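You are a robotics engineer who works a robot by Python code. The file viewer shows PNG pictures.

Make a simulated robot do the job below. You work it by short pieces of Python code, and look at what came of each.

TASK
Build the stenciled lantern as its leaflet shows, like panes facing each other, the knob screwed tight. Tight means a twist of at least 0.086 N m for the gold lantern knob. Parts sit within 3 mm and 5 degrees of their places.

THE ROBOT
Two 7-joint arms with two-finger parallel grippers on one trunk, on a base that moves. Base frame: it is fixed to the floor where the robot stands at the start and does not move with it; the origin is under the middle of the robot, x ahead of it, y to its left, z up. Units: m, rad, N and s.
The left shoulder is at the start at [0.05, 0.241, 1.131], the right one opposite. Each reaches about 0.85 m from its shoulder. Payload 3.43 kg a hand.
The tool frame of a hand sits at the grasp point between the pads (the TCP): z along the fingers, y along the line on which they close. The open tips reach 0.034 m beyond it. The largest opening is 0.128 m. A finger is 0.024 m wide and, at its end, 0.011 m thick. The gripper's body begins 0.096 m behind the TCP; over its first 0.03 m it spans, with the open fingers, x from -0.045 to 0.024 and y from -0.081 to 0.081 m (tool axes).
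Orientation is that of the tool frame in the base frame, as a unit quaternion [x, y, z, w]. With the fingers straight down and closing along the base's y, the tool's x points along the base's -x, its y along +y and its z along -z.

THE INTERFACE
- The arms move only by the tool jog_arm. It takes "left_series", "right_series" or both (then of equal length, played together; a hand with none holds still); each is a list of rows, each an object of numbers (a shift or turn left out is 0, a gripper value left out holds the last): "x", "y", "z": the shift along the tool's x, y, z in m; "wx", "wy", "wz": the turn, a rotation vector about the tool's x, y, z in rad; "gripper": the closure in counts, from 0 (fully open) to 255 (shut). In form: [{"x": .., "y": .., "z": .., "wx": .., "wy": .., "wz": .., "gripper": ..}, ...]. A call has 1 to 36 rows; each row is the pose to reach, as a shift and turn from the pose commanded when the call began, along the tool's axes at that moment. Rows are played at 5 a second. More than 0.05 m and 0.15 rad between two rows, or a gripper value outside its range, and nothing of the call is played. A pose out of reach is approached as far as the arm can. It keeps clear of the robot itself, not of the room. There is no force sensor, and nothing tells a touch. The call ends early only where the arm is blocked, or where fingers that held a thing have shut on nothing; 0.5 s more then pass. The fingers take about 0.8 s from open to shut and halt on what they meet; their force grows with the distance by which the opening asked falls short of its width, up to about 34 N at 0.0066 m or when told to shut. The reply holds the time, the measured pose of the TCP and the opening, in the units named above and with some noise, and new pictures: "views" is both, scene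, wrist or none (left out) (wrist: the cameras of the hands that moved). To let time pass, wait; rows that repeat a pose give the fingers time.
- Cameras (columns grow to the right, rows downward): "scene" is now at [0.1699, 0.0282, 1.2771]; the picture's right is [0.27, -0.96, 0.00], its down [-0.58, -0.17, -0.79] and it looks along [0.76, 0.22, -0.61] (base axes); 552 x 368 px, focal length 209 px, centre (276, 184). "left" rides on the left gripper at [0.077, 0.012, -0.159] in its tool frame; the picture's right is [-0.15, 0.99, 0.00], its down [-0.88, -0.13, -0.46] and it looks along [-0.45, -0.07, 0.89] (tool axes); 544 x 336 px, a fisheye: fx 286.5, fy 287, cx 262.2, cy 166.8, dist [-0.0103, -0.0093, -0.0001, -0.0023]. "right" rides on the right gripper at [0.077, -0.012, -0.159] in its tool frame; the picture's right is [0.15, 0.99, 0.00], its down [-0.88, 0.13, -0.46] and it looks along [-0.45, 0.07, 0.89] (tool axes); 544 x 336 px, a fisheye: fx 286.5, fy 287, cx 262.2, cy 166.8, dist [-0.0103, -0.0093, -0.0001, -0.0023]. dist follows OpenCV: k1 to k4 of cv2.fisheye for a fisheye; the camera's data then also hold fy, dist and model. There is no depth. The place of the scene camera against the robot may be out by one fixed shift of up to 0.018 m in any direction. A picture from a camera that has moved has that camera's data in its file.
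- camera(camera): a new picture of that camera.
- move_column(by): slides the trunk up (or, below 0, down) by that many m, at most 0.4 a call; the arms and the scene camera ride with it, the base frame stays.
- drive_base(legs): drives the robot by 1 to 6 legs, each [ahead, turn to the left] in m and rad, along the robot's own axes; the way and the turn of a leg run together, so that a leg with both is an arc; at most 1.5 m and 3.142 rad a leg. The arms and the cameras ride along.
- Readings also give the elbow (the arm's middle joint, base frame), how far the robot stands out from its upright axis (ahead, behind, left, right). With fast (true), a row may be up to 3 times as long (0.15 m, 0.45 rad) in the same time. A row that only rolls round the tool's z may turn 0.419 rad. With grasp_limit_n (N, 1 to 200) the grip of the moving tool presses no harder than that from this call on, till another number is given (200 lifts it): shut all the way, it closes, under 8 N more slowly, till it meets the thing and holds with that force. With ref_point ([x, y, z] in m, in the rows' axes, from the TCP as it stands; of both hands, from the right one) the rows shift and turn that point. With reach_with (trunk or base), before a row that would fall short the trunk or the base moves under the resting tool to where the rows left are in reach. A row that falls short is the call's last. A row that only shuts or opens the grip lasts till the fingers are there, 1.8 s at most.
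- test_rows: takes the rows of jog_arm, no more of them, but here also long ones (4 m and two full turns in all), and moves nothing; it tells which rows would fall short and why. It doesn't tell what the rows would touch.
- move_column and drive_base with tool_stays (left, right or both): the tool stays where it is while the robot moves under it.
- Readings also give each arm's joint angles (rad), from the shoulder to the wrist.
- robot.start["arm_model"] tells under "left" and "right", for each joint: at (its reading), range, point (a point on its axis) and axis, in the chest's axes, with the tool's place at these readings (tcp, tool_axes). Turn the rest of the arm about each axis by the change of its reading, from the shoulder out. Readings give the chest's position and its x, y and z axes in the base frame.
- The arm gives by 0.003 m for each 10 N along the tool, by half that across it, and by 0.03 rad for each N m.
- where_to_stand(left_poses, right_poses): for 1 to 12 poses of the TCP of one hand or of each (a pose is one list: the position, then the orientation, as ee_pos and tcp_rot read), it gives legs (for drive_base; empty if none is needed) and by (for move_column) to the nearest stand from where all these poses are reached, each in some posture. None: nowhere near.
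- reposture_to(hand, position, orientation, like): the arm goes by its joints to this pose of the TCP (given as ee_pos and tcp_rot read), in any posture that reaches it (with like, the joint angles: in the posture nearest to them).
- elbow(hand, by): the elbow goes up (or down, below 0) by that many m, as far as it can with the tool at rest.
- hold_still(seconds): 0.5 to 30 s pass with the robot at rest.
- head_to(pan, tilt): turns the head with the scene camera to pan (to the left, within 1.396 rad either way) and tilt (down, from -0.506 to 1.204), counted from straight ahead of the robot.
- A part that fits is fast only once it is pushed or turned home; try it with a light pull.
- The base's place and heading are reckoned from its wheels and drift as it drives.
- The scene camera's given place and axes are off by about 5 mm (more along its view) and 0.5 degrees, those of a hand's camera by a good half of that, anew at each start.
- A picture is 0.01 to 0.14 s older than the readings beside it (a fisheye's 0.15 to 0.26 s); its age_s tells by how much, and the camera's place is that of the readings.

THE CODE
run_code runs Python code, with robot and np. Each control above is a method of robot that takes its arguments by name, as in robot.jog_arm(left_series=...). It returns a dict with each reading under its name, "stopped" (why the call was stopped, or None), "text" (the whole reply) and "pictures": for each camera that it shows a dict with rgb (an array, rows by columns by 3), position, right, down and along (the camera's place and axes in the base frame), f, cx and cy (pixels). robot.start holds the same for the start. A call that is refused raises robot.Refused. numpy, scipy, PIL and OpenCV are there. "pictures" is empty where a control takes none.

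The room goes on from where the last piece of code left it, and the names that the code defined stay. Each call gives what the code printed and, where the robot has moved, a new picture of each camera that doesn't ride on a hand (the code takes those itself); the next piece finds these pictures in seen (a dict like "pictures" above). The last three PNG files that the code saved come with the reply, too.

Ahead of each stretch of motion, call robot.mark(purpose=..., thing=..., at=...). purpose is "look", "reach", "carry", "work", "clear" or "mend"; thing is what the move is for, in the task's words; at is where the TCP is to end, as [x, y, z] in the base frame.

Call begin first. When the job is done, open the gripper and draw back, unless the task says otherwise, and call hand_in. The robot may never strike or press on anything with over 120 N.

Request:
begin()

```text
The code runs in /workdir/runs/start0.
t: 0.0
left_ee_pos: [0.41, 0.3059, 1.0296]
left_tcp_rot: [0.0, 1.0, 0.0, 0.0]
left_grip_width: 0.1278
left_joint angles: [-0.52, 2.241, 0.665, 1.892, 2.124, -1.424, 0.667]
left_elbow: [0.1641, 0.4755, 1.3007]
right_ee_pos: [0.3684, -0.0616, 1.0284]
right_tcp_rot: [0.001, 1.0, 0.0, -0.001]
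right_grip_width: 0.128
right_joint angles: [1.55, 0.356, -1.107, 1.899, -1.435, 2.009, -1.573]
right_elbow: [0.3463, -0.33, 1.1351]
trunk travel left (down, up): [-0.302, 0.099]
robot x, y, heading: [0.0001, 0.0027, -0.003]
stands out: [0.457, 0.28, 0.551, 0.397]
chest position: [-0.0007, 0.0001, 1.1318]
chest axes: [[1.0, 0.0, 0.0], [0.0, 1.0, 0.0], [0.0, 0.0, 1.0]]
head pan, tilt: [0.276, 0.653]
at 0 s; pictures: scene
```

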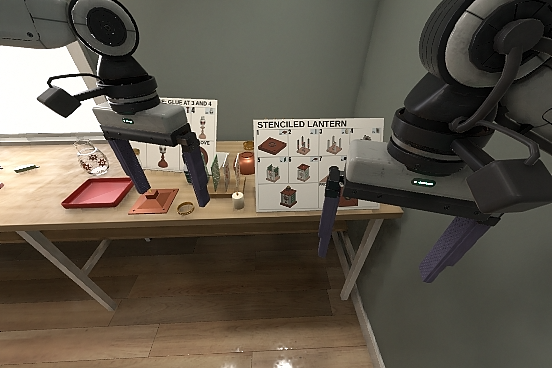

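```python
from PIL import Image
import cv2
print(robot.start.keys())
print(robot.start['arm_model'])
def save(p,name,scale=2,crop=None):
    im=Image.fromarray(p['rgb'])
    if crop: im=im.crop(crop)
    im=im.resize((int(im.width*scale),int(im.height*scale)),Image.LANCZOS); im.save(name)
P={}
for c in ['scene','left','right']:
    r=robot.camera(camera=c); P[c]=r['pictures'][c]; save(P[c],c+'.png',2.5)
    print({k:v for k,v in P[c].items() if k!='rgb'})
print(r['text'])
```

```text
dict_keys(['stopped', 'text', 't', 'left_ee_pos', 'left_tcp_rot', 'left_grip_width', 'left_joint angles', 'left_elbow', 'right_ee_pos', 'right_tcp_rot', 'right_grip_width', 'right_joint angles', 'right_elbow', 'trunk travel left (down, up)', 'robot x, y, heading', 'stands out', 'chest position', 'chest axes', 'head pan, tilt', 'pictures', 'arm_model'])
{'left': {'at': [-0.52063, 2.24118, 0.66427, 1.89211, 2.12354, -1.42436, 0.66637], 'range': [[-1.15192, 2.96706], [-0.40143, 2.56563], [-2.56563, 2.56563], [0.03491, 2.51327], [-2.86234, 2.86234], [-2.00713, 2.00713], [-3.00197, 3.00197]], 'point': [[0.05, 0.1768, 0.0], [0.05, 0.2412, 0.0], [0.0787, 0.314, 0.0501], [0.1643, 0.4764, 0.1676], [0.2507, 0.4302, 0.1642], [0.4095, 0.3056, 0.1348], [0.4096, 0.3055, 0.0798]], 'axis': [[0.0, -1.0, 0.0], [0.8675, 0.0, -0.4975], [-0.3091, -0.7836, -0.539], [0.2279, 0.4892, -0.8419], [-0.7784, 0.6109, 0.1443], [-0.6174, -0.7866, -0.0005], [-0.0016, 0.0006, 1.0]], 'slides': [False, False, False, False, False, False, False], 'tcp': [0.4099, 0.3054, -0.1012], 'tool_axes': [[-1.0, -0.0008, -0.0016], [-0.0008, 1.0, -0.0006], [0.0016, -0.0006, -1.0]]}, 'right': {'at': [1.5495, 0.35535, -1.10567, 1.89857, -1.43431, 2.0094, -1.57272], 'range': [[-1.15192, 2.96706], [-0.40143, 2.56563], [-2.56563, 2.56563], [0.03491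, 2.51327], [-2.86234, 2.86234], [-2.00713, 2.00713], [-3.00197, 3.00197]], 'point': [[0.05, -0.1767, 0.0], [0.05, -0.2411, 0.0], [0.1372, -0.2735, -0.0019], [0.347, -0.3322, 0.0026], [0.3669, -0.2465, 0.0459], [0.3673, -0.0618, 0.1325], [0.3673, -0.0618, 0.0775]], 'axis': [[0.0, -1.0, 0.0], [-0.0213, 0.0, -0.9998], [0.9373, -0.3479, -0.02], [-0.137, -0.4204, 0.8969], [0.0016, 0.9054, 0.4247], [-1.0, 0.0018, -0.0001], [0.0001, 0.0, -1.0]], 'slides': [False, False, False, False, False, False, False], 'tcp': [0.3673, -0.0618, -0.1035], 'tool_axes': [[-1.0, -0.0001, -0.0001], [-0.0001, 1.0, 0.0], [0.0001, 0.0, -1.0]]}}
{'position': array([0.1699, 0.0282, 1.2771]), 'right': array([ 0.2719, -0.9623,  0.    ]), 'down': array([-0.584 , -0.165 , -0.7948]), 'along': array([ 0.7649,  0.2161, -0.6069]), 'f': 209.1, 'cx': 276.0, 'cy': 184.0, 'age_s': 0.092}
{'position': array([0.3344, 0.3167, 1.1885]), 'right': array([ 1.457e-01,  9.893e-01, -4.000e-04]), 'down': array([ 0.8793, -0.1294,  0.4583]), 'along': array([ 0.4534, -0.0671, -0.8888]), 'f': 286.5, 'cx': 262.2, 'cy': 166.8, 'fy': 287.0, 'dist': array([-0.0103, -0.0093, -0.0001, -0.0023]), 'model': 'fisheye', 'age_s': 0.223}
{'position': array([ 0.2893, -0.0737,  1.1862]), 'right': array([-1.459e-01,  9.893e-01,  2.000e-04]), 'down': array([0.8809, 0.1298, 0.4552]), 'along': array([ 0.4503,  0.0666, -0.8904]), 'f': 286.5, 'cx': 262.2, 'cy': 166.8, 'fy': 287.0, 'dist': array([-0.0103, -0.0093, -0.0001, -0.0023]), 'model': 'fisheye', 'age_s': 0.202}
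taken
at 0 s; pictures: scene.png, left.png, right.png
```

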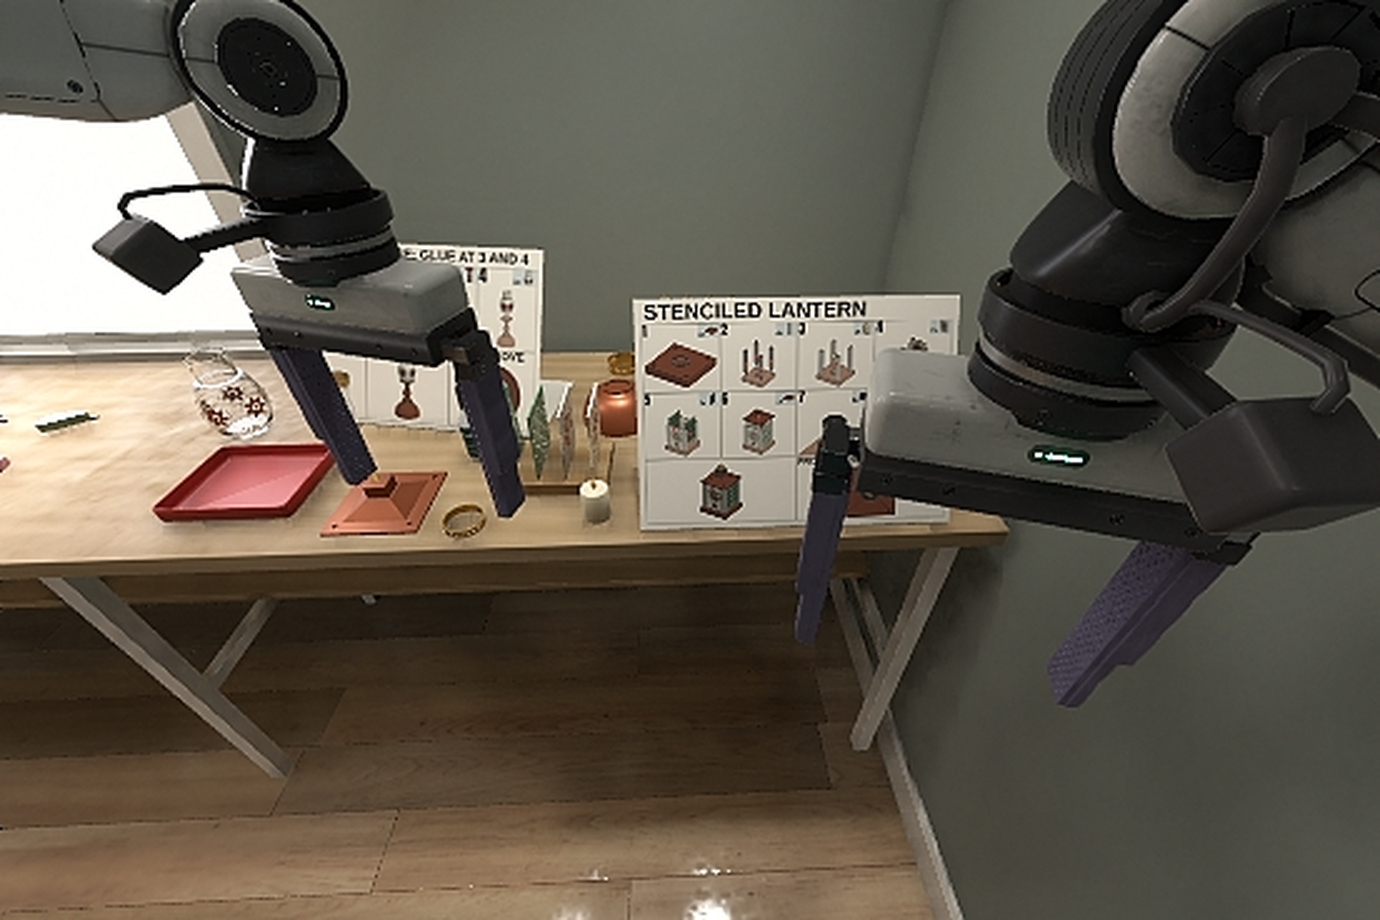

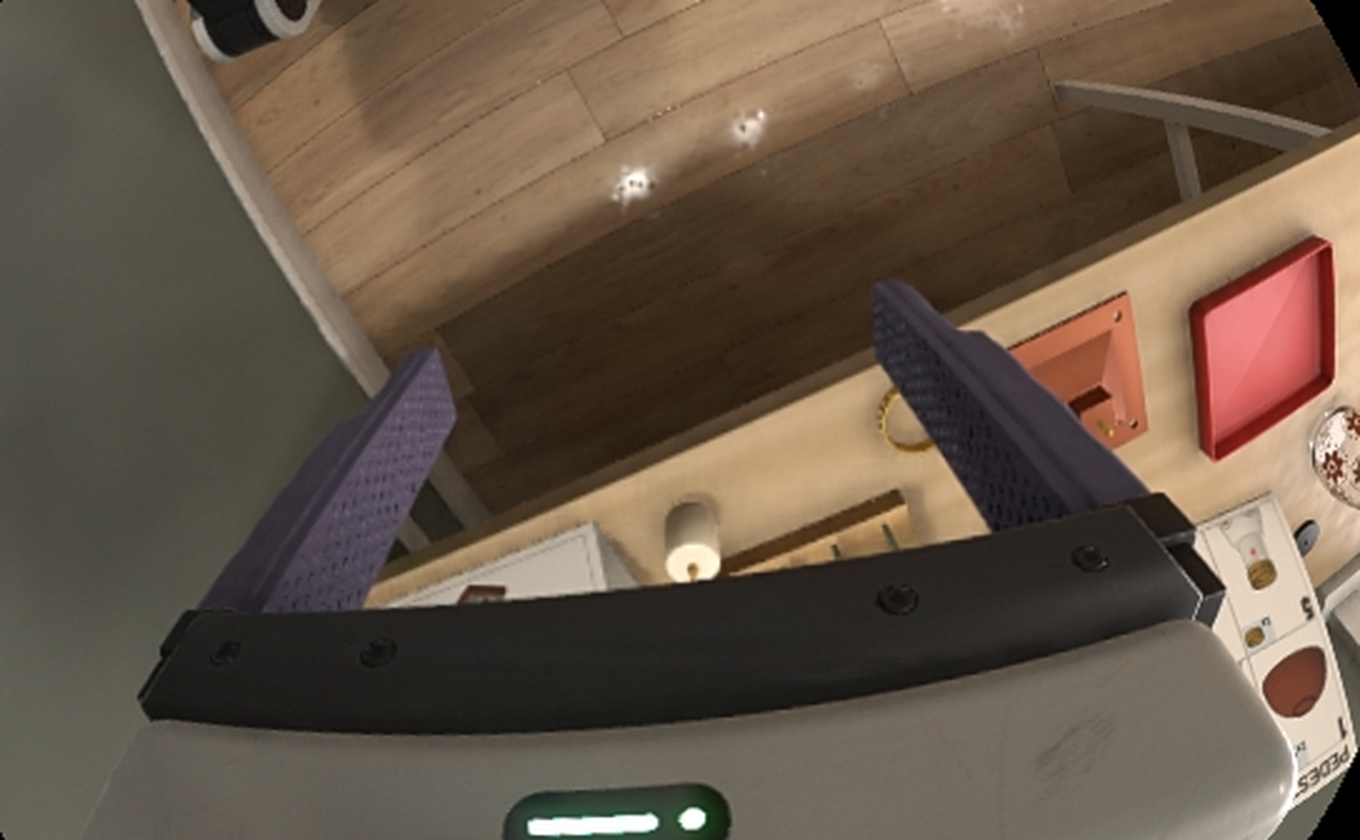

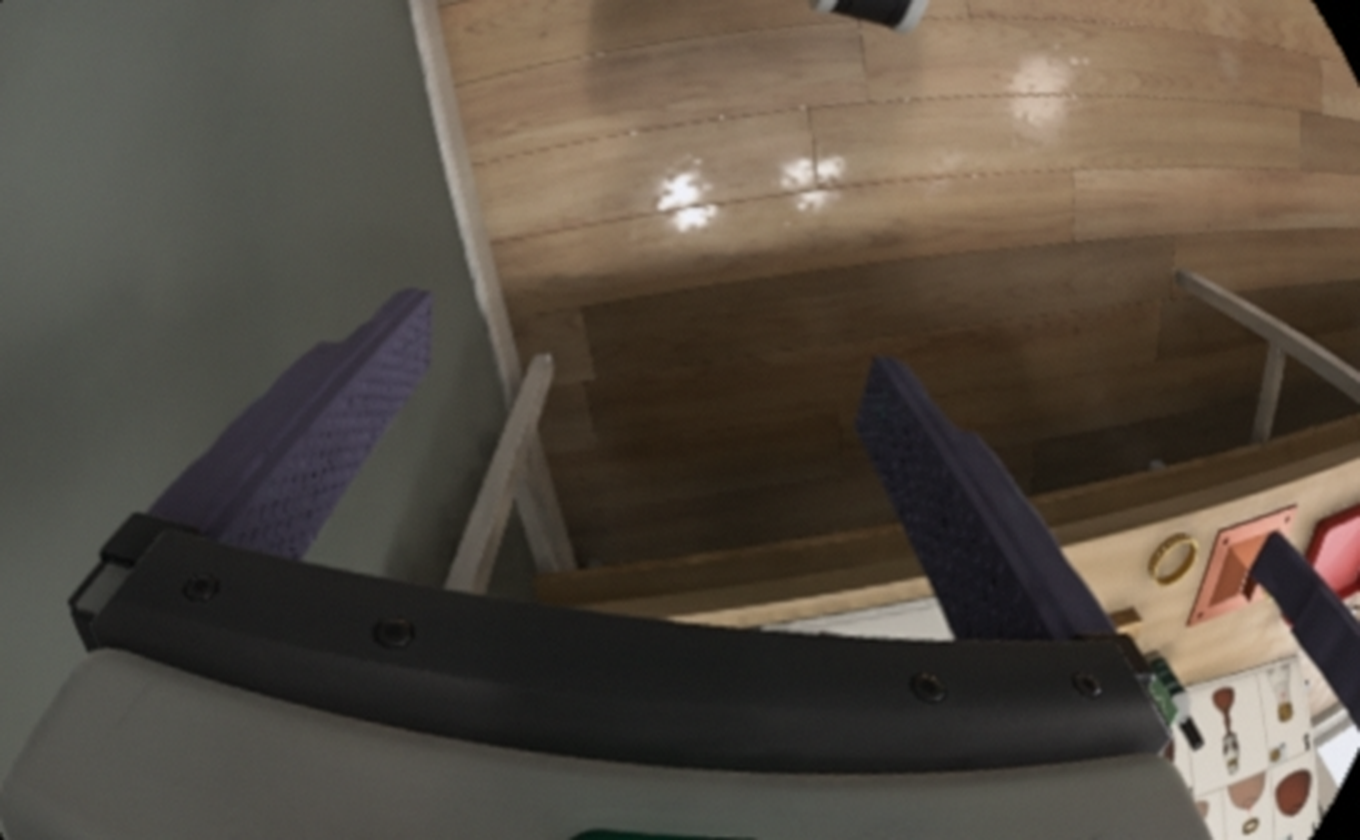

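```python
from scipy.spatial.transform import Rotation as Rot
def ray(p,u,v):
    if p.get('model')=='fisheye':
        K=np.array([[p['f'],0,p['cx']],[0,p['fy'],p['cy']],[0,0,1.]])
        x,y=cv2.fisheye.undistortPoints(np.array([[[u,v]]],float),K,np.array(p['dist'],float))[0,0]
    else:
        x=(u-p['cx'])/p['f'];y=(v-p['cy'])/p['f']
    d=x*p['right']+y*p['down']+p['along']
    return np.array(p['position']),d/np.linalg.norm(d)
def atz(p,u,v,z):
    o,d=ray(p,u,v); return o+d*(z-o[2])/d[2]
def proj(p,X):
    X=np.atleast_2d(np.array(X,float))-p['position']
    c=np.stack([X@p['right'],X@p['down'],X@p['along']],1)
    if p.get('model')=='fisheye':
        r=np.hypot(c[:,0],c[:,1])+1e-12; th=np.arctan2(r,c[:,2]); k=p['dist']
        td=th*(1+k[0]*th**2+k[1]*th**4+k[2]*th**6+k[3]*th**8)
        return np.stack([p['cx']+p['f']*td*c[:,0]/r,p['cy']+p['fy']*td*c[:,1]/r],1)
    return np.stack([p['cx']+p['f']*c[:,0]/c[:,2],p['cy']+p['f']*c[:,1]/c[:,2]],1)
def tri(obs):
    A=np.zeros((3,3));b=np.zeros(3);R=[]
    for p,u,v in obs:
        o,d=ray(p,u,v);M=np.eye(3)-np.outer(d,d);A+=M;b+=M@o;R.append((M,o))
    X=np.linalg.solve(A,b)
    return X,[round(float(np.linalg.norm(M@(X-o))),4) for M,o in R]
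np.set_printoptions(precision=4,suppress=True)
S0=P['scene'];L0=P['left'];R0=P['right']
# roof near-left corner
print(tri([(S0,321/2.5,534/2.5),(L0,1128/2.5,292/2.5)]))
print(tri([(S0,321/2.5,534/2.5),(R0,1297/2.5,506/2.5)]))
print(tri([(S0,594/2.5,486/2.5),(L0,692/2.5,568/2.5)]))
save(S0,'crop.png',6,(245,110,400,220))
robot.mark(purpose='look',thing='parts on the table',at=[0.41,0.306,1.03])
r=robot.head_to(pan=0.95,tilt=0.6); S1=r['pictures']['scene']; save(S1,'scene.png',2.5)
```

```text
(array([0.4884, 0.6044, 0.8043]), [0.0048, 0.0048])
(array([0.5069, 0.6317, 0.7754]), [0.0043, 0.0043])
(array([0.6381, 0.295 , 0.8278]), [0.0061, 0.0061])
at 1 s; pictures: scene, crop.png, scene.png
```

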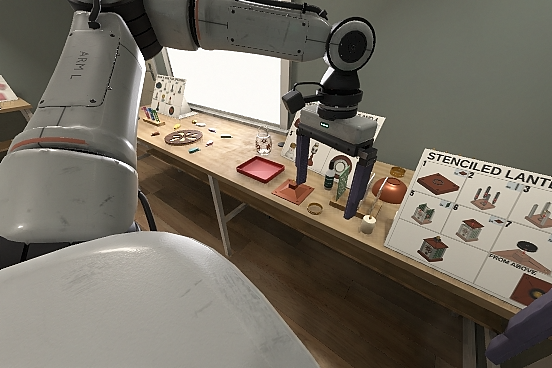

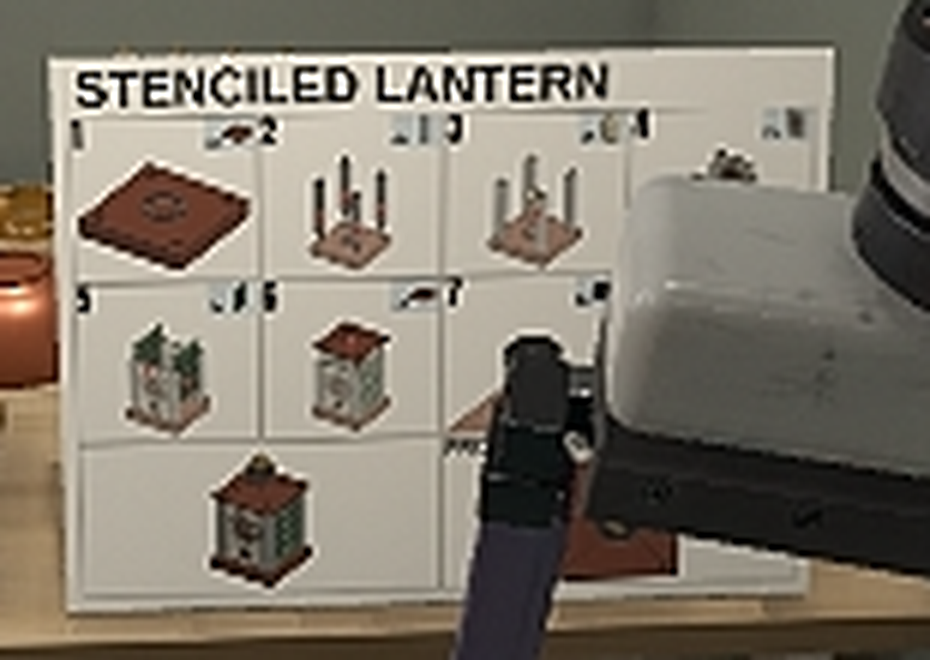

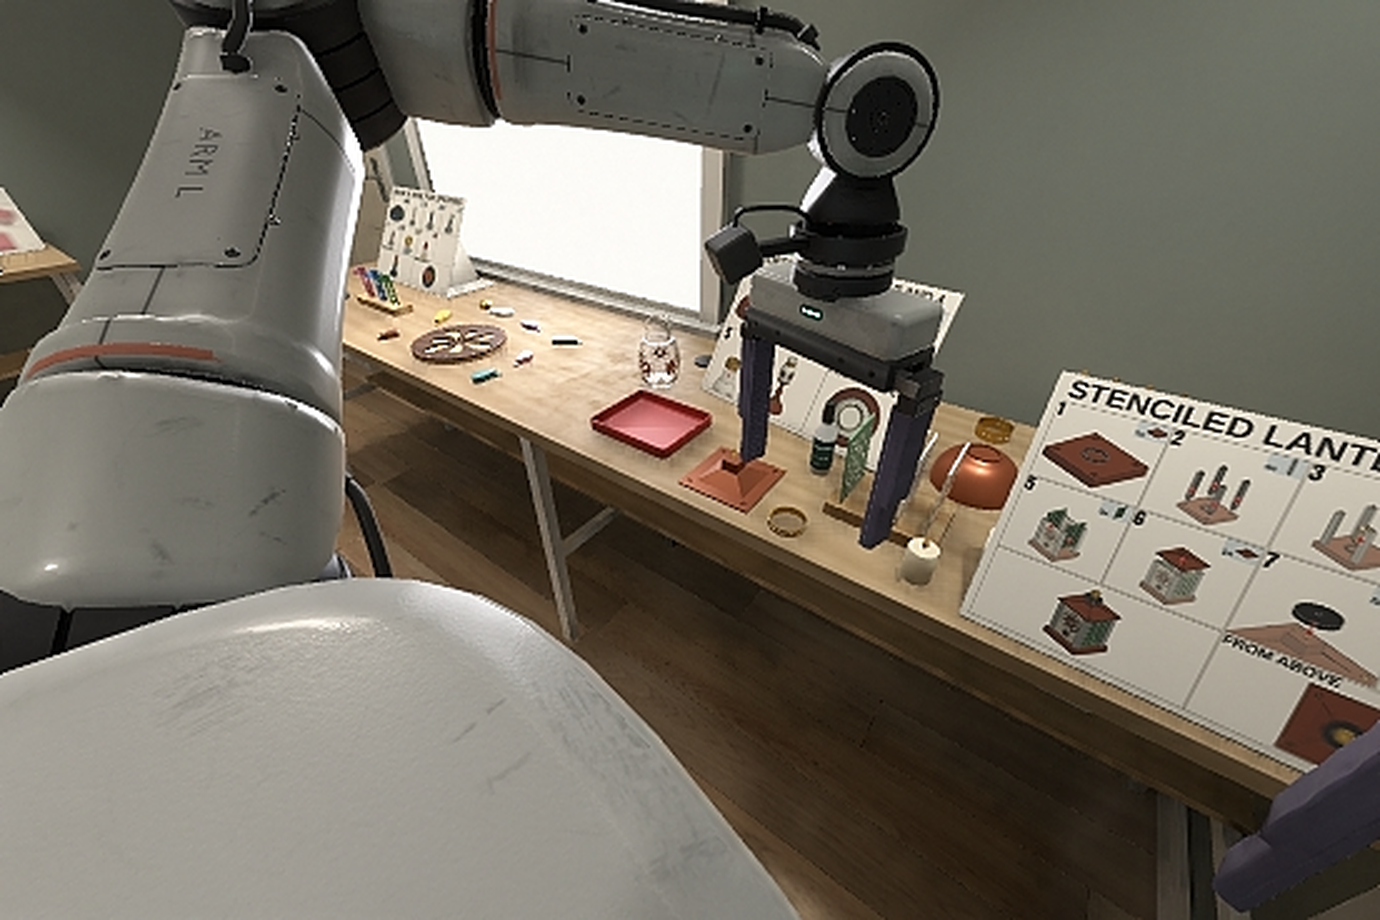

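```python
def avg(cam,n=8):
    ps=[robot.camera(camera=cam)['pictures'][cam] for i in range(n)]
    p=dict(ps[-1]); p['rgb']=np.clip(np.mean([q['rgb'].astype(float) for q in ps],0)+0.5,0,255).astype(np.uint8)
    for k in ['position','right','down','along']:
        p[k]=np.mean([q[k] for q in ps],0)
    return p
S1=avg('scene')
save(S1,'a.png',7,(370,130,552,320))
save(S1,'b.png',7,(230,100,420,240))
save(S0,'c.png',7,(120,90,310,230))
print({k:v for k,v in S1.items() if k!='rgb'})
for uv in [(0,226),(250,216),(402,212.5),(300,141),(0,145)]:
    print(uv,atz(S0,*uv,0.78))
```

```text
{'position': array([0.1319, 0.0861, 1.2824]), 'right': array([ 0.8122, -0.5834,  0.    ]), 'down': array([-0.3303, -0.4599, -0.8243]), 'along': array([ 0.4809,  0.6695, -0.5662]), 'f': 209.1, 'cx': 276.0, 'cy': 184.0, 'age_s': 0.112}
(0, 226) [0.3571 0.9706 0.78  ]
(250, 216) [0.6078 0.2401 0.78  ]
(402, 212.5) [ 0.7601 -0.2403  0.78  ]
(300, 141) [1.1969 0.1847 0.78  ]
(0, 145) [0.728  1.6724 0.78  ]
at 1 s; pictures: a.png, b.png, c.png
```

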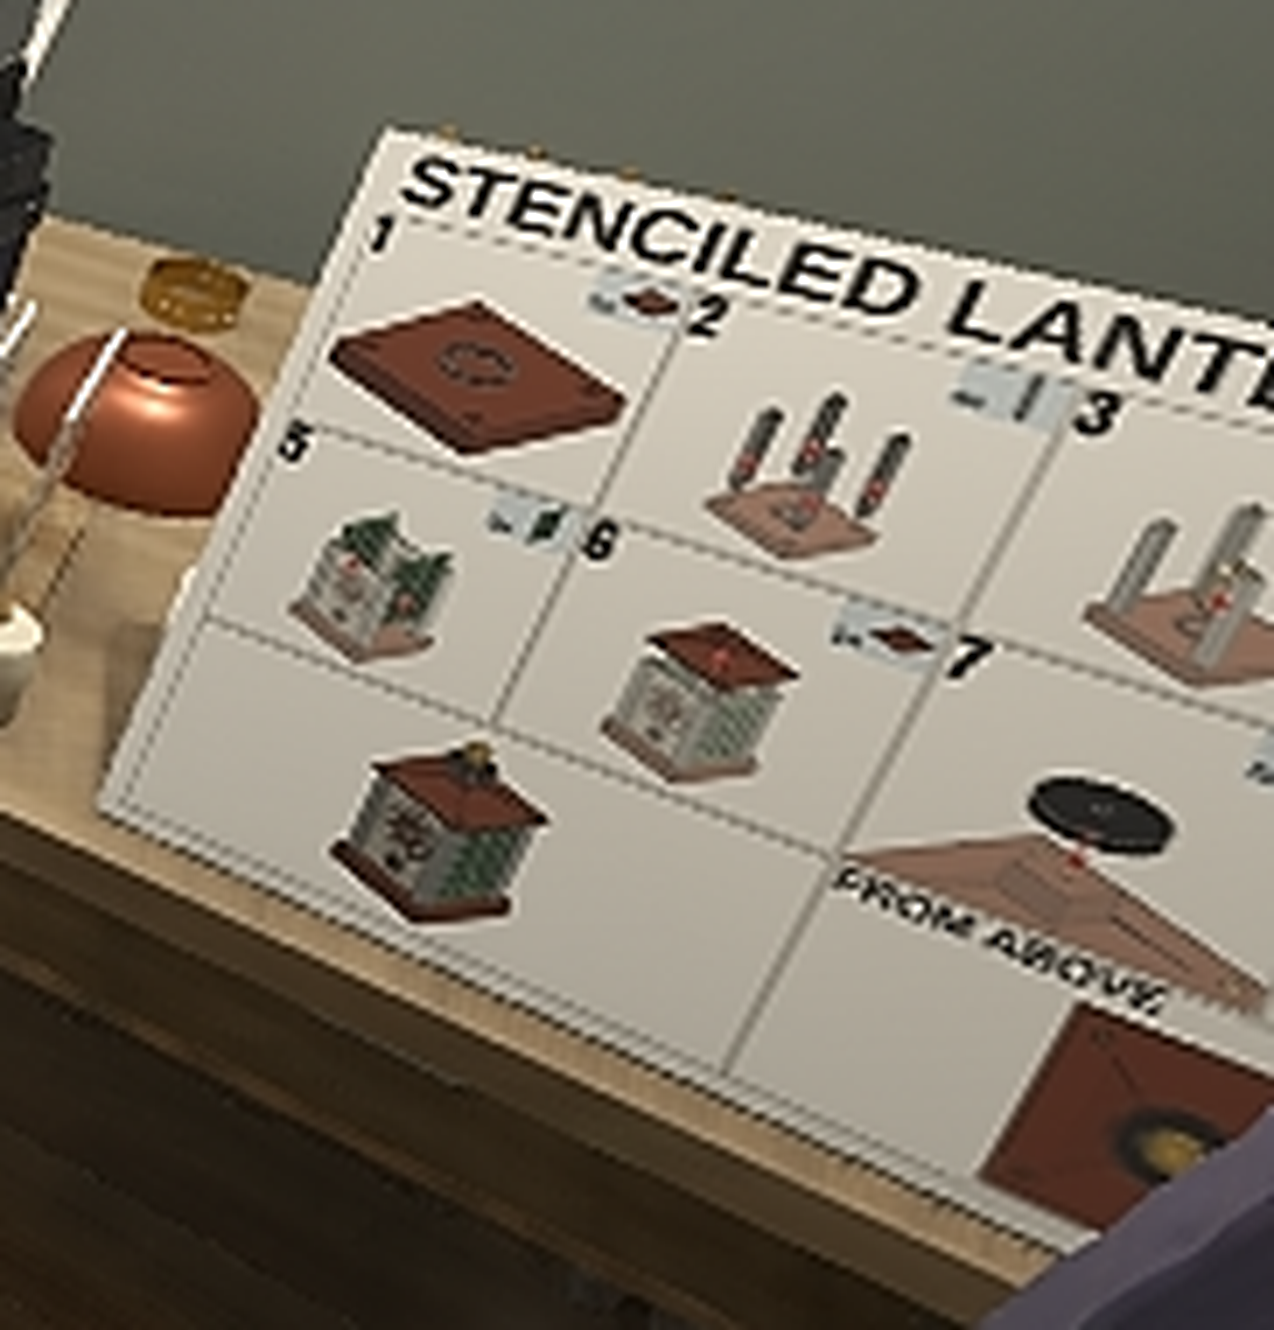

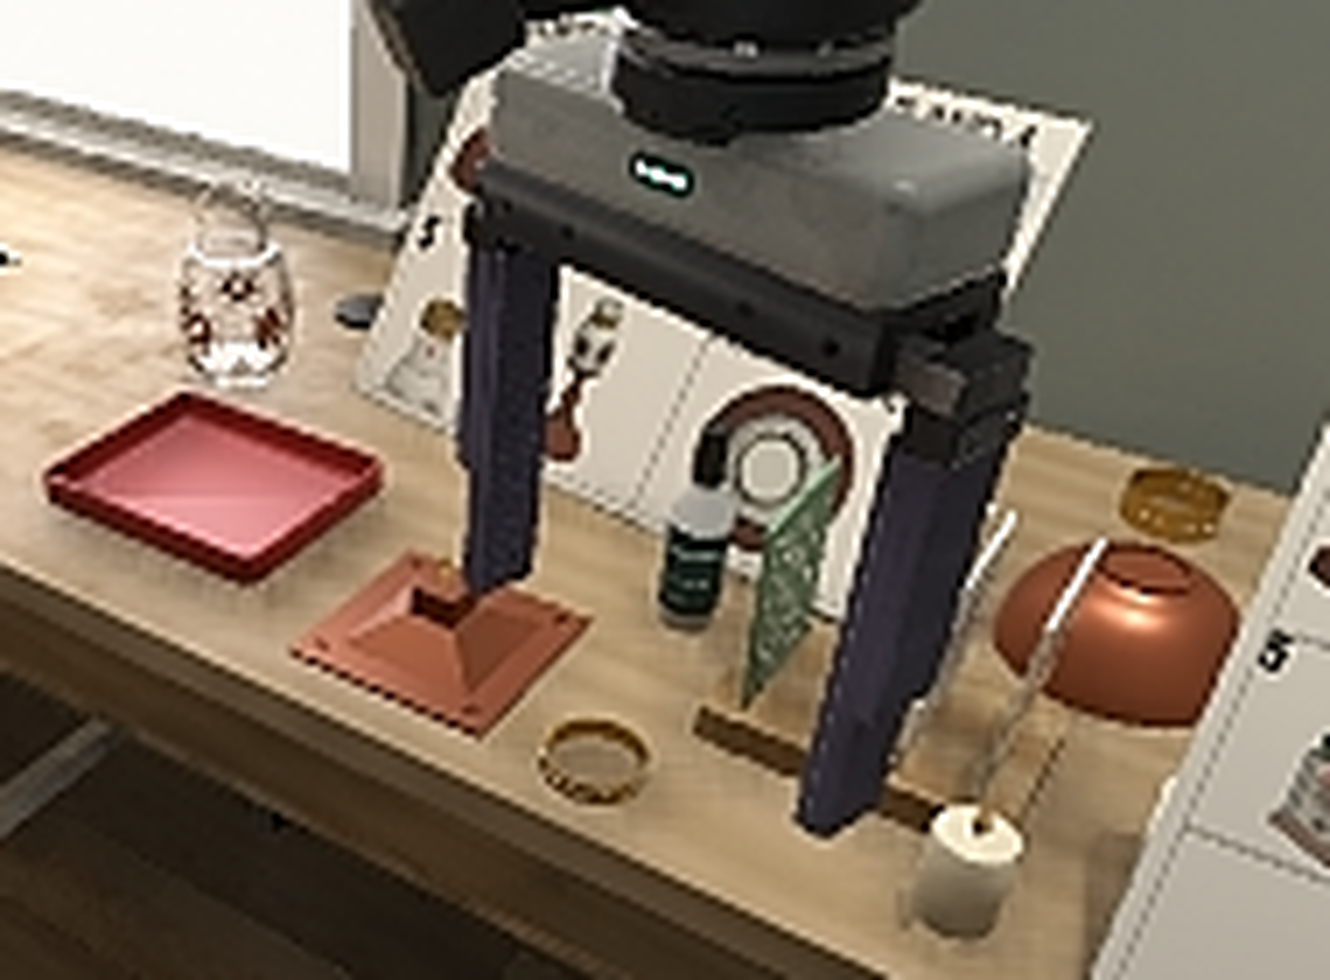

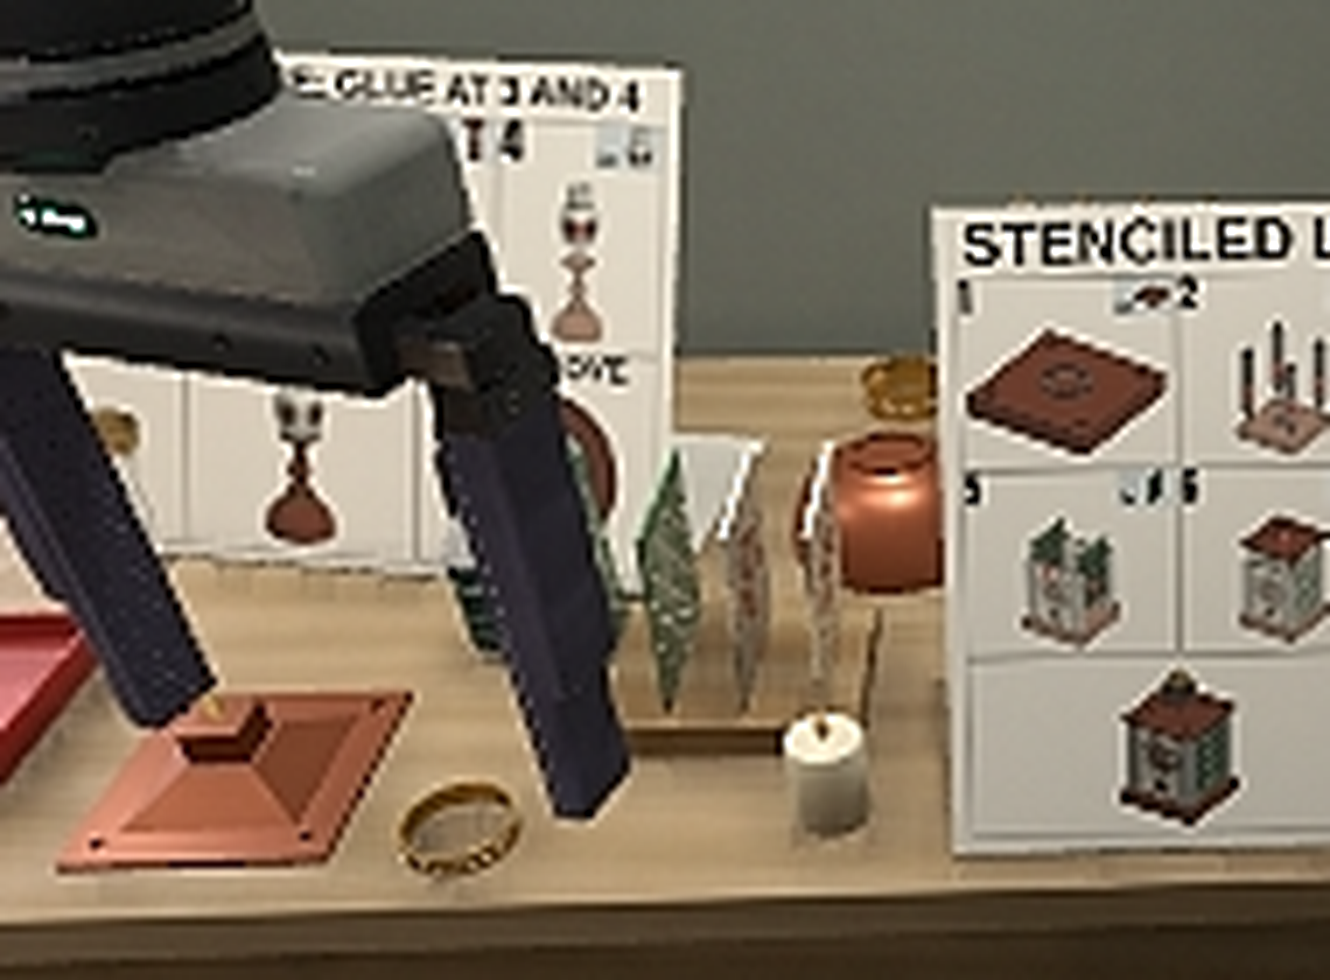

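```python
def c2(x,y,sc,ox,oy): return (x/sc+ox-0.5, y/sc+oy-0.5)
print('roof NL',tri([(S0,*c2(58,868,7,120,90)),(S1,*c2(290,652,7,230,100)),(L0,*c2(1128,292,2.5,0,0)),(R0,*c2(1297,506,2.5,0,0))]))
print('ring',tri([(S0,*c2(460,830,7,120,90)),(S1,*c2(595,762,7,230,100)),(R0,*c2(1172,560,2.5,0,0))]))
print('leaf BL',tri([(S0,*c2(955,855,7,120,90)),(S1,*c2(98,808,7,370,130)),(L0,*c2(594,524,2.5,0,0))]))
print('leaf TL',tri([(S0,*c2(932,208,7,120,90)),(S1,*c2(385,127,7,370,130))]))
for uv in [(880,740),(945,915)]: print('baseboard',atz(S0,uv[0]/2.5,uv[1]/2.5,0))
for uv in [(440,0),(520,380)]: print('baseboard R',atz(R0,uv[0]/2.5,uv[1]/2.5,0))
for uv in [(860,750),(282,775),(368,603)]: print('leg',atz(S0,uv[0]/2.5,uv[1]/2.5,0))
print('wheel',atz(R0,870/2.5,20/2.5,0.04),atz(L0,250/2.5,40/2.5,0.04))
```

```text
roof NL (array([0.5012, 0.6293, 0.7796]), [0.0062, 0.0091, 0.0079, 0.0077])
ring (array([0.5963, 0.4848, 0.7565]), [0.0044, 0.0049, 0.0087])
leaf BL (array([0.6222, 0.2289, 0.7856]), [0.0048, 0.0033, 0.0062])
leaf TL (array([0.8071, 0.289 , 1.0262]), [0.0001, 0.0001])
baseboard [ 0.8513 -0.2464  0.    ]
baseboard [ 0.5527 -0.3621  0.    ]
baseboard R [ 0.1876 -0.4429  0.    ]
baseboard R [ 0.8501 -0.2422  0.    ]
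leg [ 0.8151 -0.2014  0.    ]
leg [0.406  1.0488 0.    ]
leg [0.848  1.2114 0.    ]
wheel [0.1259 0.2441 0.04  ] [ 0.1    -0.3527  0.04  ]
at 1 s; pictures: none, as the robot has not moved
```

```python
robot.mark(purpose='look',thing='room in front of the robot and behind the leaflet',at=[0.41,0.306,1.128])
r=robot.move_column(by=0.098); print(r['text'])
r=robot.head_to(pan=0.0,tilt=1.2); S2=r['pictures']['scene']; save(S2,'scene.png',2.5)
print({k:v for k,v in S2.items() if k!='rgb'})
```

```text
t: 3.2
left_ee_pos: [0.4096, 0.3072, 1.1275]
left_tcp_rot: [0.0, 1.0, 0.0, 0.0]
left_grip_width: 0.1278
left_joint angles: [-0.518, 2.243, 0.661, 1.892, 2.124, -1.422, 0.665]
left_elbow: [0.1656, 0.4767, 1.3985]
right_ee_pos: [0.3679, -0.0619, 1.1264]
right_tcp_rot: [0.001, 1.0, 0.0, -0.001]
right_grip_width: 0.128
right_joint angles: [1.548, 0.356, -1.105, 1.899, -1.435, 2.011, -1.573]
right_elbow: [0.3441, -0.3325, 1.2318]
trunk travel left (down, up): [-0.4, 0.001]
robot x, y, heading: [0.0001, 0.0027, -0.003]
stands out: [0.458, 0.28, 0.551, 0.397]
chest position: [0.0003, 0.0003, 1.2297]
chest axes: [[1.0, 0.0, -0.0002], [0.0, 1.0, -0.0001], [0.0002, 0.0001, 1.0]]
head pan, tilt: [0.948, 0.602]
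{'position': array([0.1338, 0.    , 1.3278]), 'right': array([ 0.0011, -1.    ,  0.    ]), 'down': array([-0.9318, -0.001 , -0.3629]), 'along': array([ 0.3629,  0.0004, -0.9318]), 'f': 209.1, 'cx': 276.0, 'cy': 184.0, 'age_s': 0.098}
at 5 s; pictures: scene, scene.png
```

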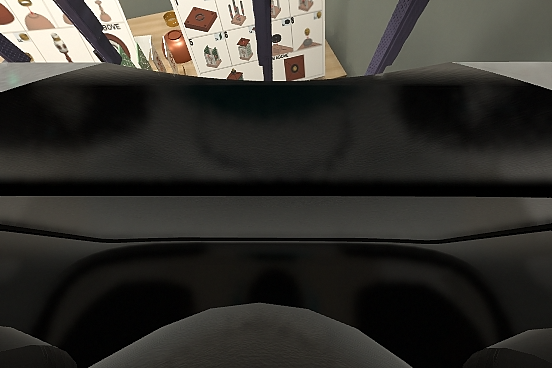

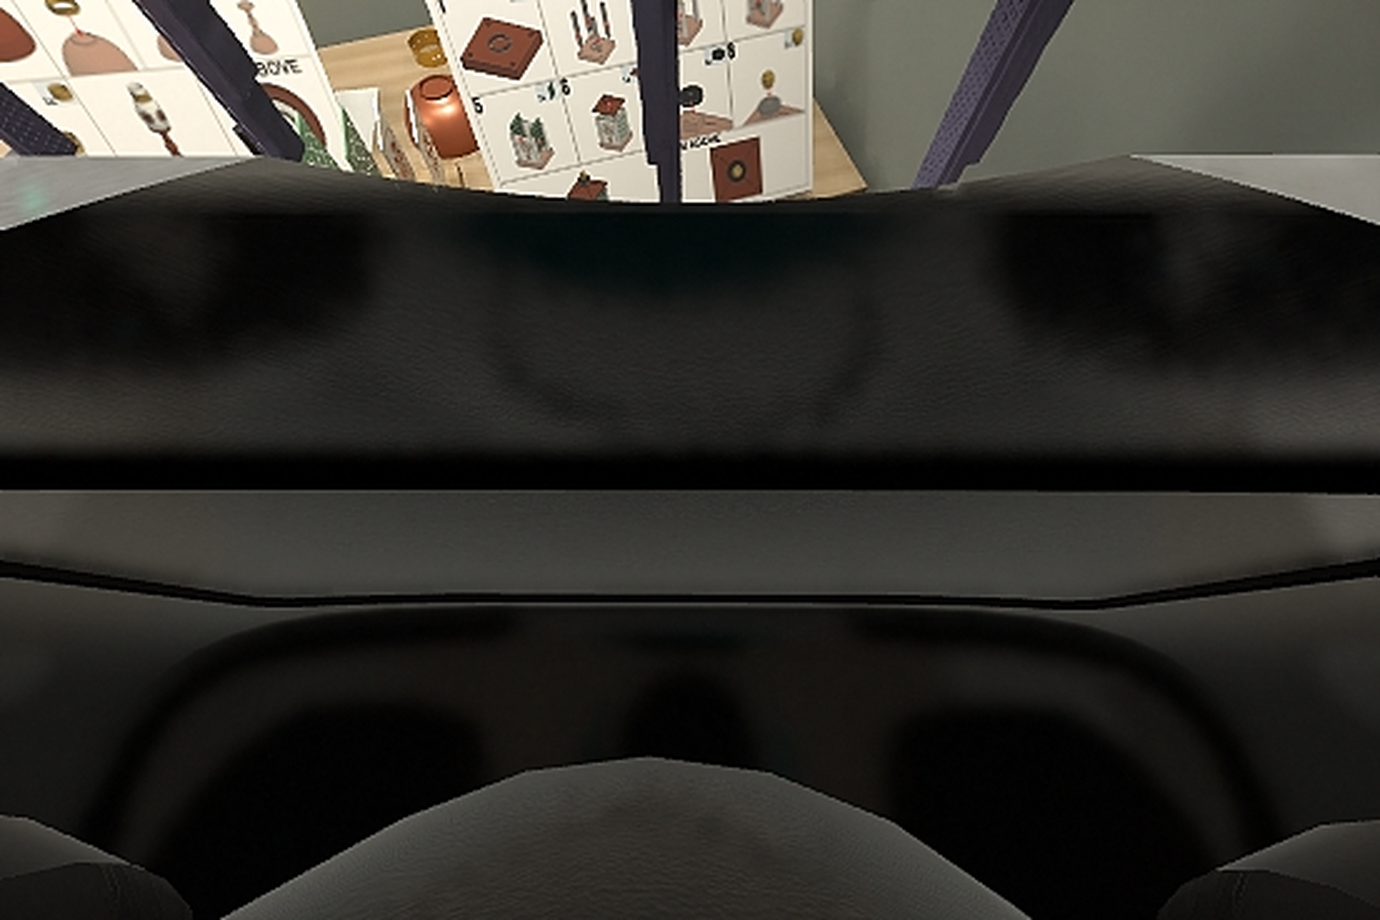

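```python
robot.mark(purpose='reach',thing='lantern parts on the table',at=[0.59,0.73,1.128])
r=robot.head_to(pan=0.0,tilt=0.68); S3=avg('scene')
r=robot.drive_base(legs=[[0.06,0.90],[0.325,0.0],[0.055,-0.576]]); print(r['text'])
S4=avg('scene'); L4=avg('left',4); R4=avg('right',4)
save(S4,'scene.png',2.5);save(L4,'left.png',2.5);save(R4,'right.png',2.5)
```

```text
t: 12.6
left_ee_pos: [0.5562, 0.7514, 1.1274]
left_tcp_rot: [-0.187, 0.982, 0.0, 0.0]
left_grip_width: 0.1278
left_joint angles: [-0.518, 2.243, 0.661, 1.894, 2.126, -1.422, 0.667]
left_elbow: [0.2637, 0.8212, 1.3955]
right_ee_pos: [0.6521, 0.3956, 1.1254]
right_tcp_rot: [-0.186, 0.983, 0.0, 0.0]
right_grip_width: 0.128
right_joint angles: [1.548, 0.354, -1.105, 1.897, -1.435, 2.011, -1.573]
right_elbow: [0.7303, 0.1324, 1.2335]
trunk travel left (down, up): [-0.4, 0.001]
robot x, y, heading: [0.2893, 0.3174, 0.371]
stands out: [0.457, 0.28, 0.551, 0.397]
chest position: [0.2867, 0.3178, 1.229]
chest axes: [[0.9302, 0.3671, -0.0001], [-0.3671, 0.9302, 0.0001], [0.0002, 0.0, 1.0]]
head pan, tilt: [0.002, 0.681]
at 13 s; pictures: scene, scene.png, left.png, right.png
```

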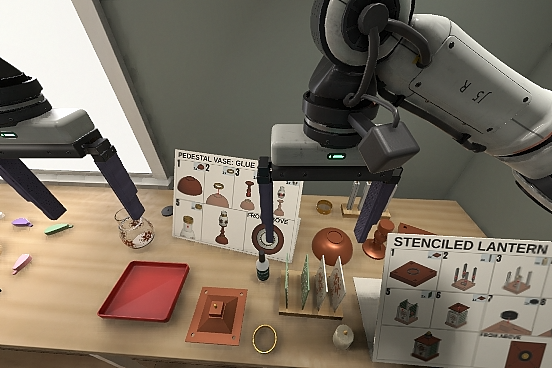

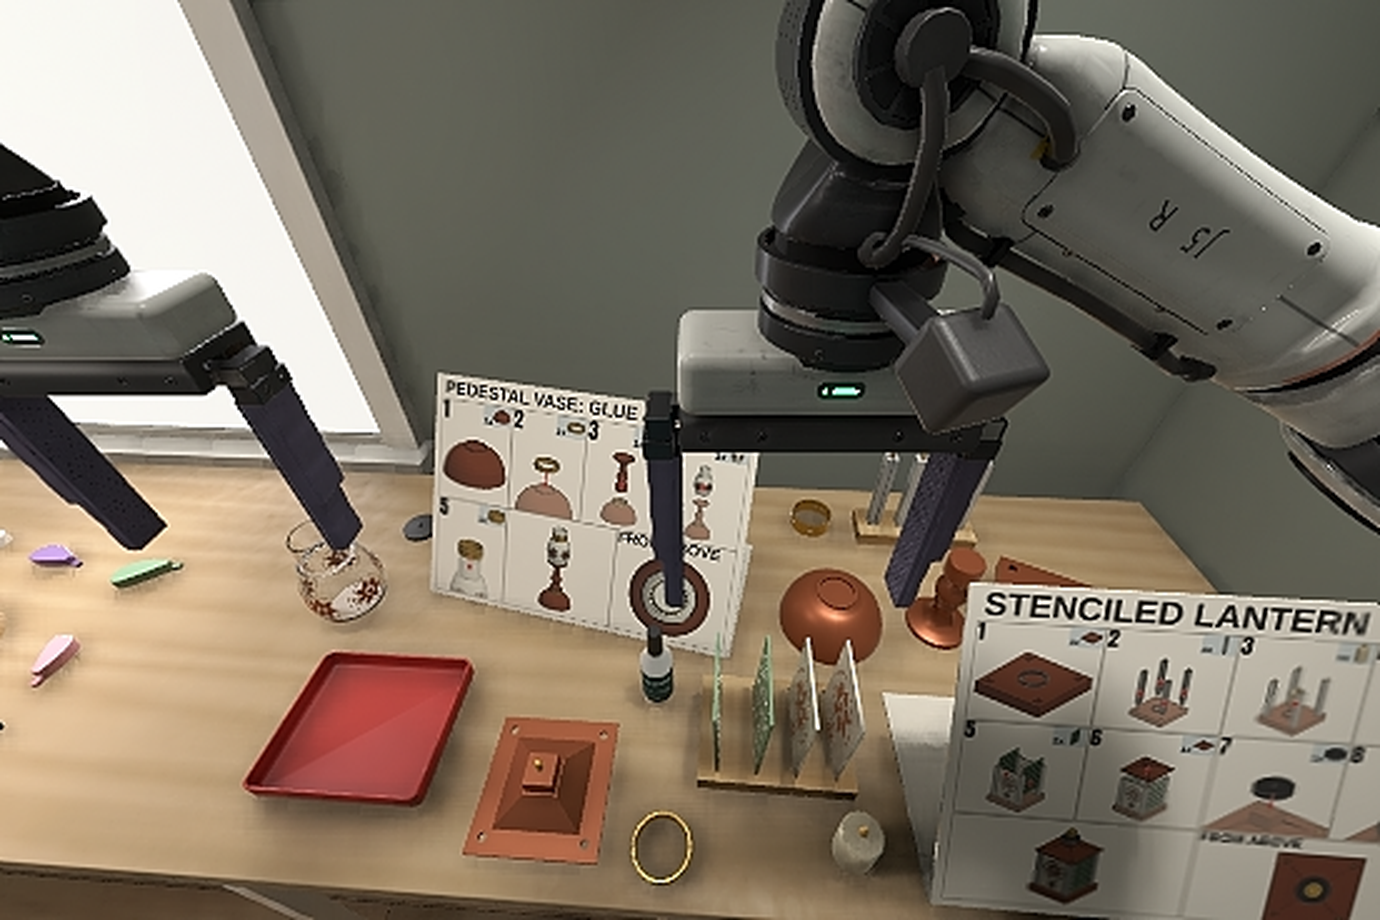

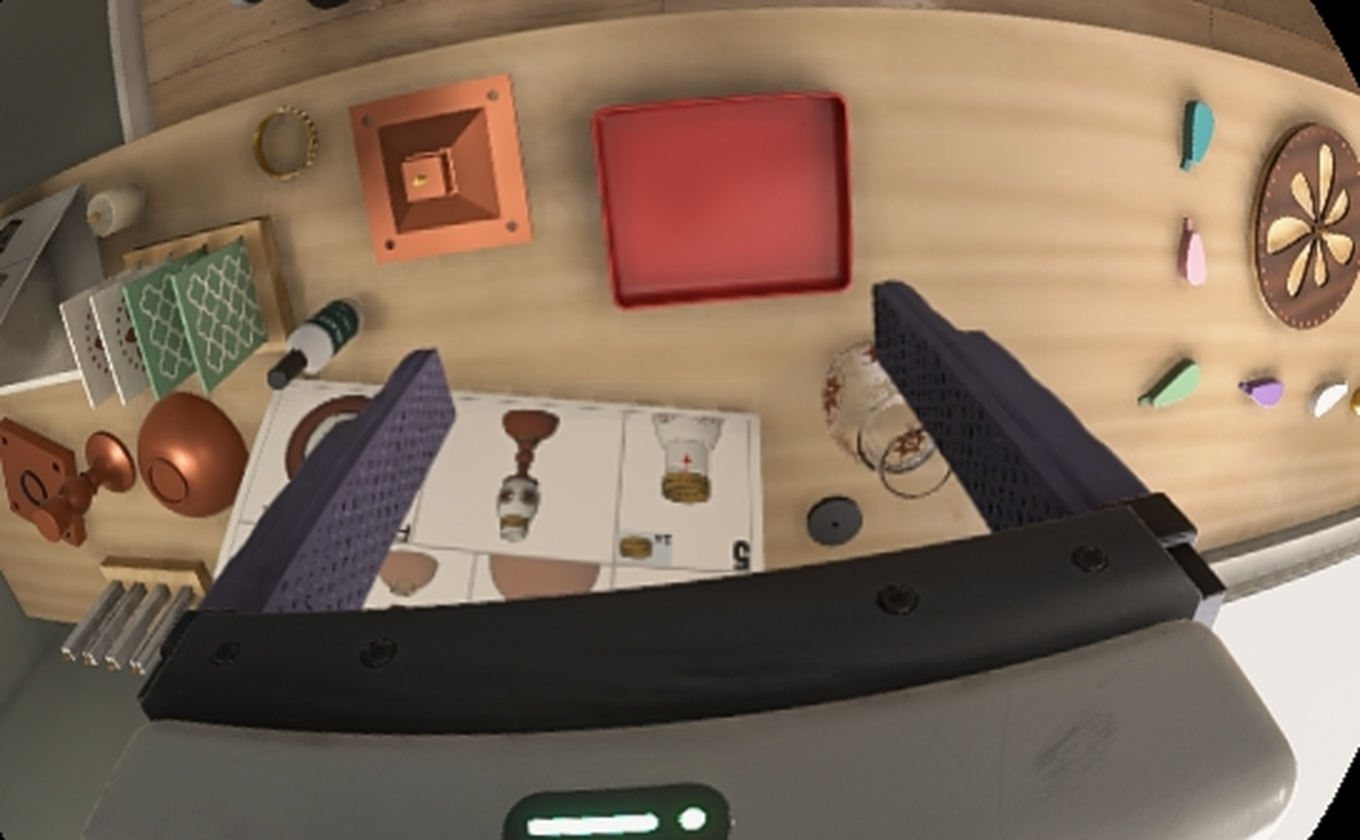

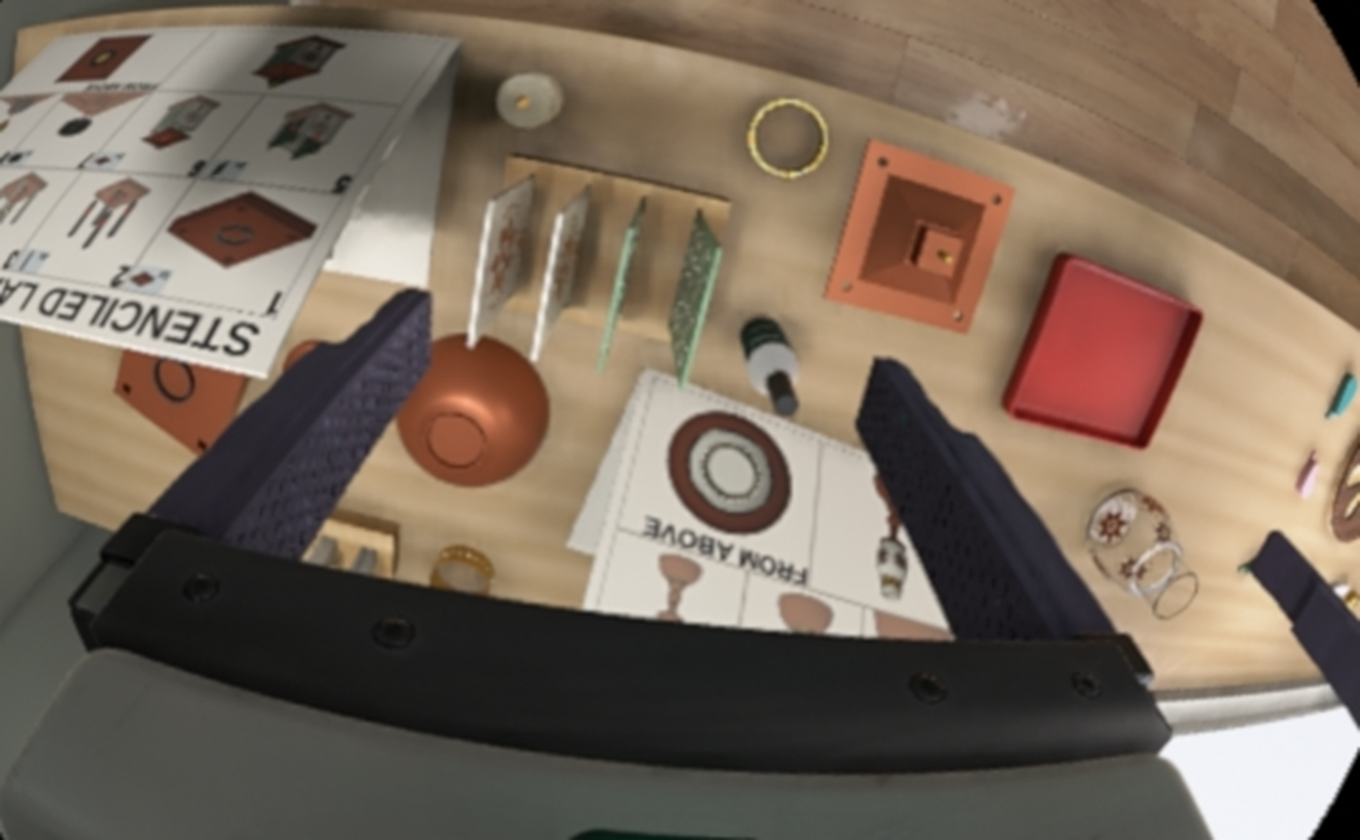

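```python
def q(x,y,s=2.5): return (x/s-0.5,y/s-0.5)
H0=0.321
def uv(X): 
    X=np.asarray(X); return np.array([X[0]*np.cos(H0)+X[1]*np.sin(H0),-X[0]*np.sin(H0)+X[1]*np.cos(H0),X[2]])
def xy(U): return np.array([U[0]*np.cos(H0)-U[1]*np.sin(H0),U[0]*np.sin(H0)+U[1]*np.cos(H0),U[2]])
def T(name,*obs):
    X,res=tri([(p,*q(x,y)) for p,x,y in obs]); print(name,X,'uv',uv(X),res); return X
T('roof hole NL',(S4,481,836),(L4,492,96),(R4,996,199))
T('roof hole NR',(S4,585,843),(L4,367,121),(R4,882,162))
T('roof hole FL',(S4,517,730),(L4,512,227),(R4,958,316))
T('roof hole FR',(S4,603,735),(L4,390,245),(R4,846,287))
T('roof NL',(S4,463,853),(L4,511,74),(R4,1014,188))
T('roof FR',(S4,619,724),(L4,378,263),(R4,824,296))
T('roof stud',(S4,538,763),(L4,417,182),(R4,946,257))
T('candle wick',(S4,864,831),(L4,92,216),(R4,521,102))
T('leaf TL',(S4,969,584),(R4,266,376))
T('leaf BL',(S4,931,906),(R4,462,37),(L4,82,185))
T('green1 top near',(S4,716,706),(R4,721,247),(L4,172,281))
T('green1 top far',(S4,719,635),(R4,682,385),(L4,207,394))
T('white2 top near',(S4,863,741),(R4,490,202),(L4,60,305))
T('white2 top far',(S4,848,641),(R4,471,347),(L4,94,407))
T('disc',(S4,420,526),(L4,835,521))
T('base FL hole',(S4,1013,567),(R4,201,444),(L4,78,535))
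T('rack NL',(S4,697,780),(R4,730,203),(L4,262,220))
save(S4,'a.png',8,(300,160,460,280))
save(L4,'b.png',8,(0,140,130,280))
save(R4,'c.png',7,(20,110,220,250))
```

```text
roof hole NL [0.5193 0.6227 0.7773] uv [0.6892 0.4271 0.7773] [0.0078, 0.0037, 0.0059]
roof hole NR [0.5509 0.5293 0.7742] uv [0.6898 0.3284 0.7742] [0.0078, 0.0038, 0.0056]
roof hole FL [0.6136 0.6538 0.7739] uv [0.7886 0.4268 0.7739] [0.0081, 0.0049, 0.0044]
roof hole FR [0.6446 0.5611 0.7734] uv [0.7887 0.329  0.7734] [0.0085, 0.0047, 0.0054]
roof NL [0.5021 0.6321 0.7731] uv [0.6759 0.4414 0.7731] [0.0078, 0.0043, 0.0054]
roof FR [0.6613 0.5513 0.771 ] uv [0.8015 0.3145 0.771 ] [0.0092, 0.0046, 0.006]
roof stud [0.5815 0.5916 0.8232] uv [0.7385 0.3779 0.8232] [0.0082, 0.0041, 0.0057]
candle wick [0.6401 0.2923 0.8254] uv [0.6996 0.0754 0.8254] [0.0073, 0.0041, 0.0051]
leaf TL [0.7226 0.287  1.0871] uv [0.7762 0.0444 1.0871] [0.0019, 0.0019]
leaf BL [0.6262 0.2215 0.7676] uv [0.6641 0.0127 0.7676] [0.0058, 0.0073, 0.0028]
green1 top near [0.6541 0.4394 0.9   ] uv [0.7593 0.2106 0.9   ] [0.0142, 0.0105, 0.0061]
green1 top far [0.7363 0.4634 0.8904] uv [0.8449 0.2074 0.8904] [0.0079, 0.0058, 0.0029]
white2 top near [0.6899 0.3116 0.8894] uv [0.753  0.0781 0.8894] [0.004, 0.004, 0.001]
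white2 top far [0.7763 0.3393 0.8914] uv [0.8438 0.0771 0.8914] [0.0086, 0.0049, 0.0048]
disc [0.8022 0.9661 0.792 ] uv [1.0661 0.6637 0.792 ] [0.0102, 0.0102]
base FL hole [1.0815 0.1178 0.7536] uv [ 1.0635 -0.2295  0.7536] [0.0138, 0.0101, 0.0057]
rack NL [0.6374 0.449  0.7825] uv [0.7465 0.225  0.7825] [0.0081, 0.0057, 0.0039]
at 13 s; pictures: a.png, b.png, c.png
```

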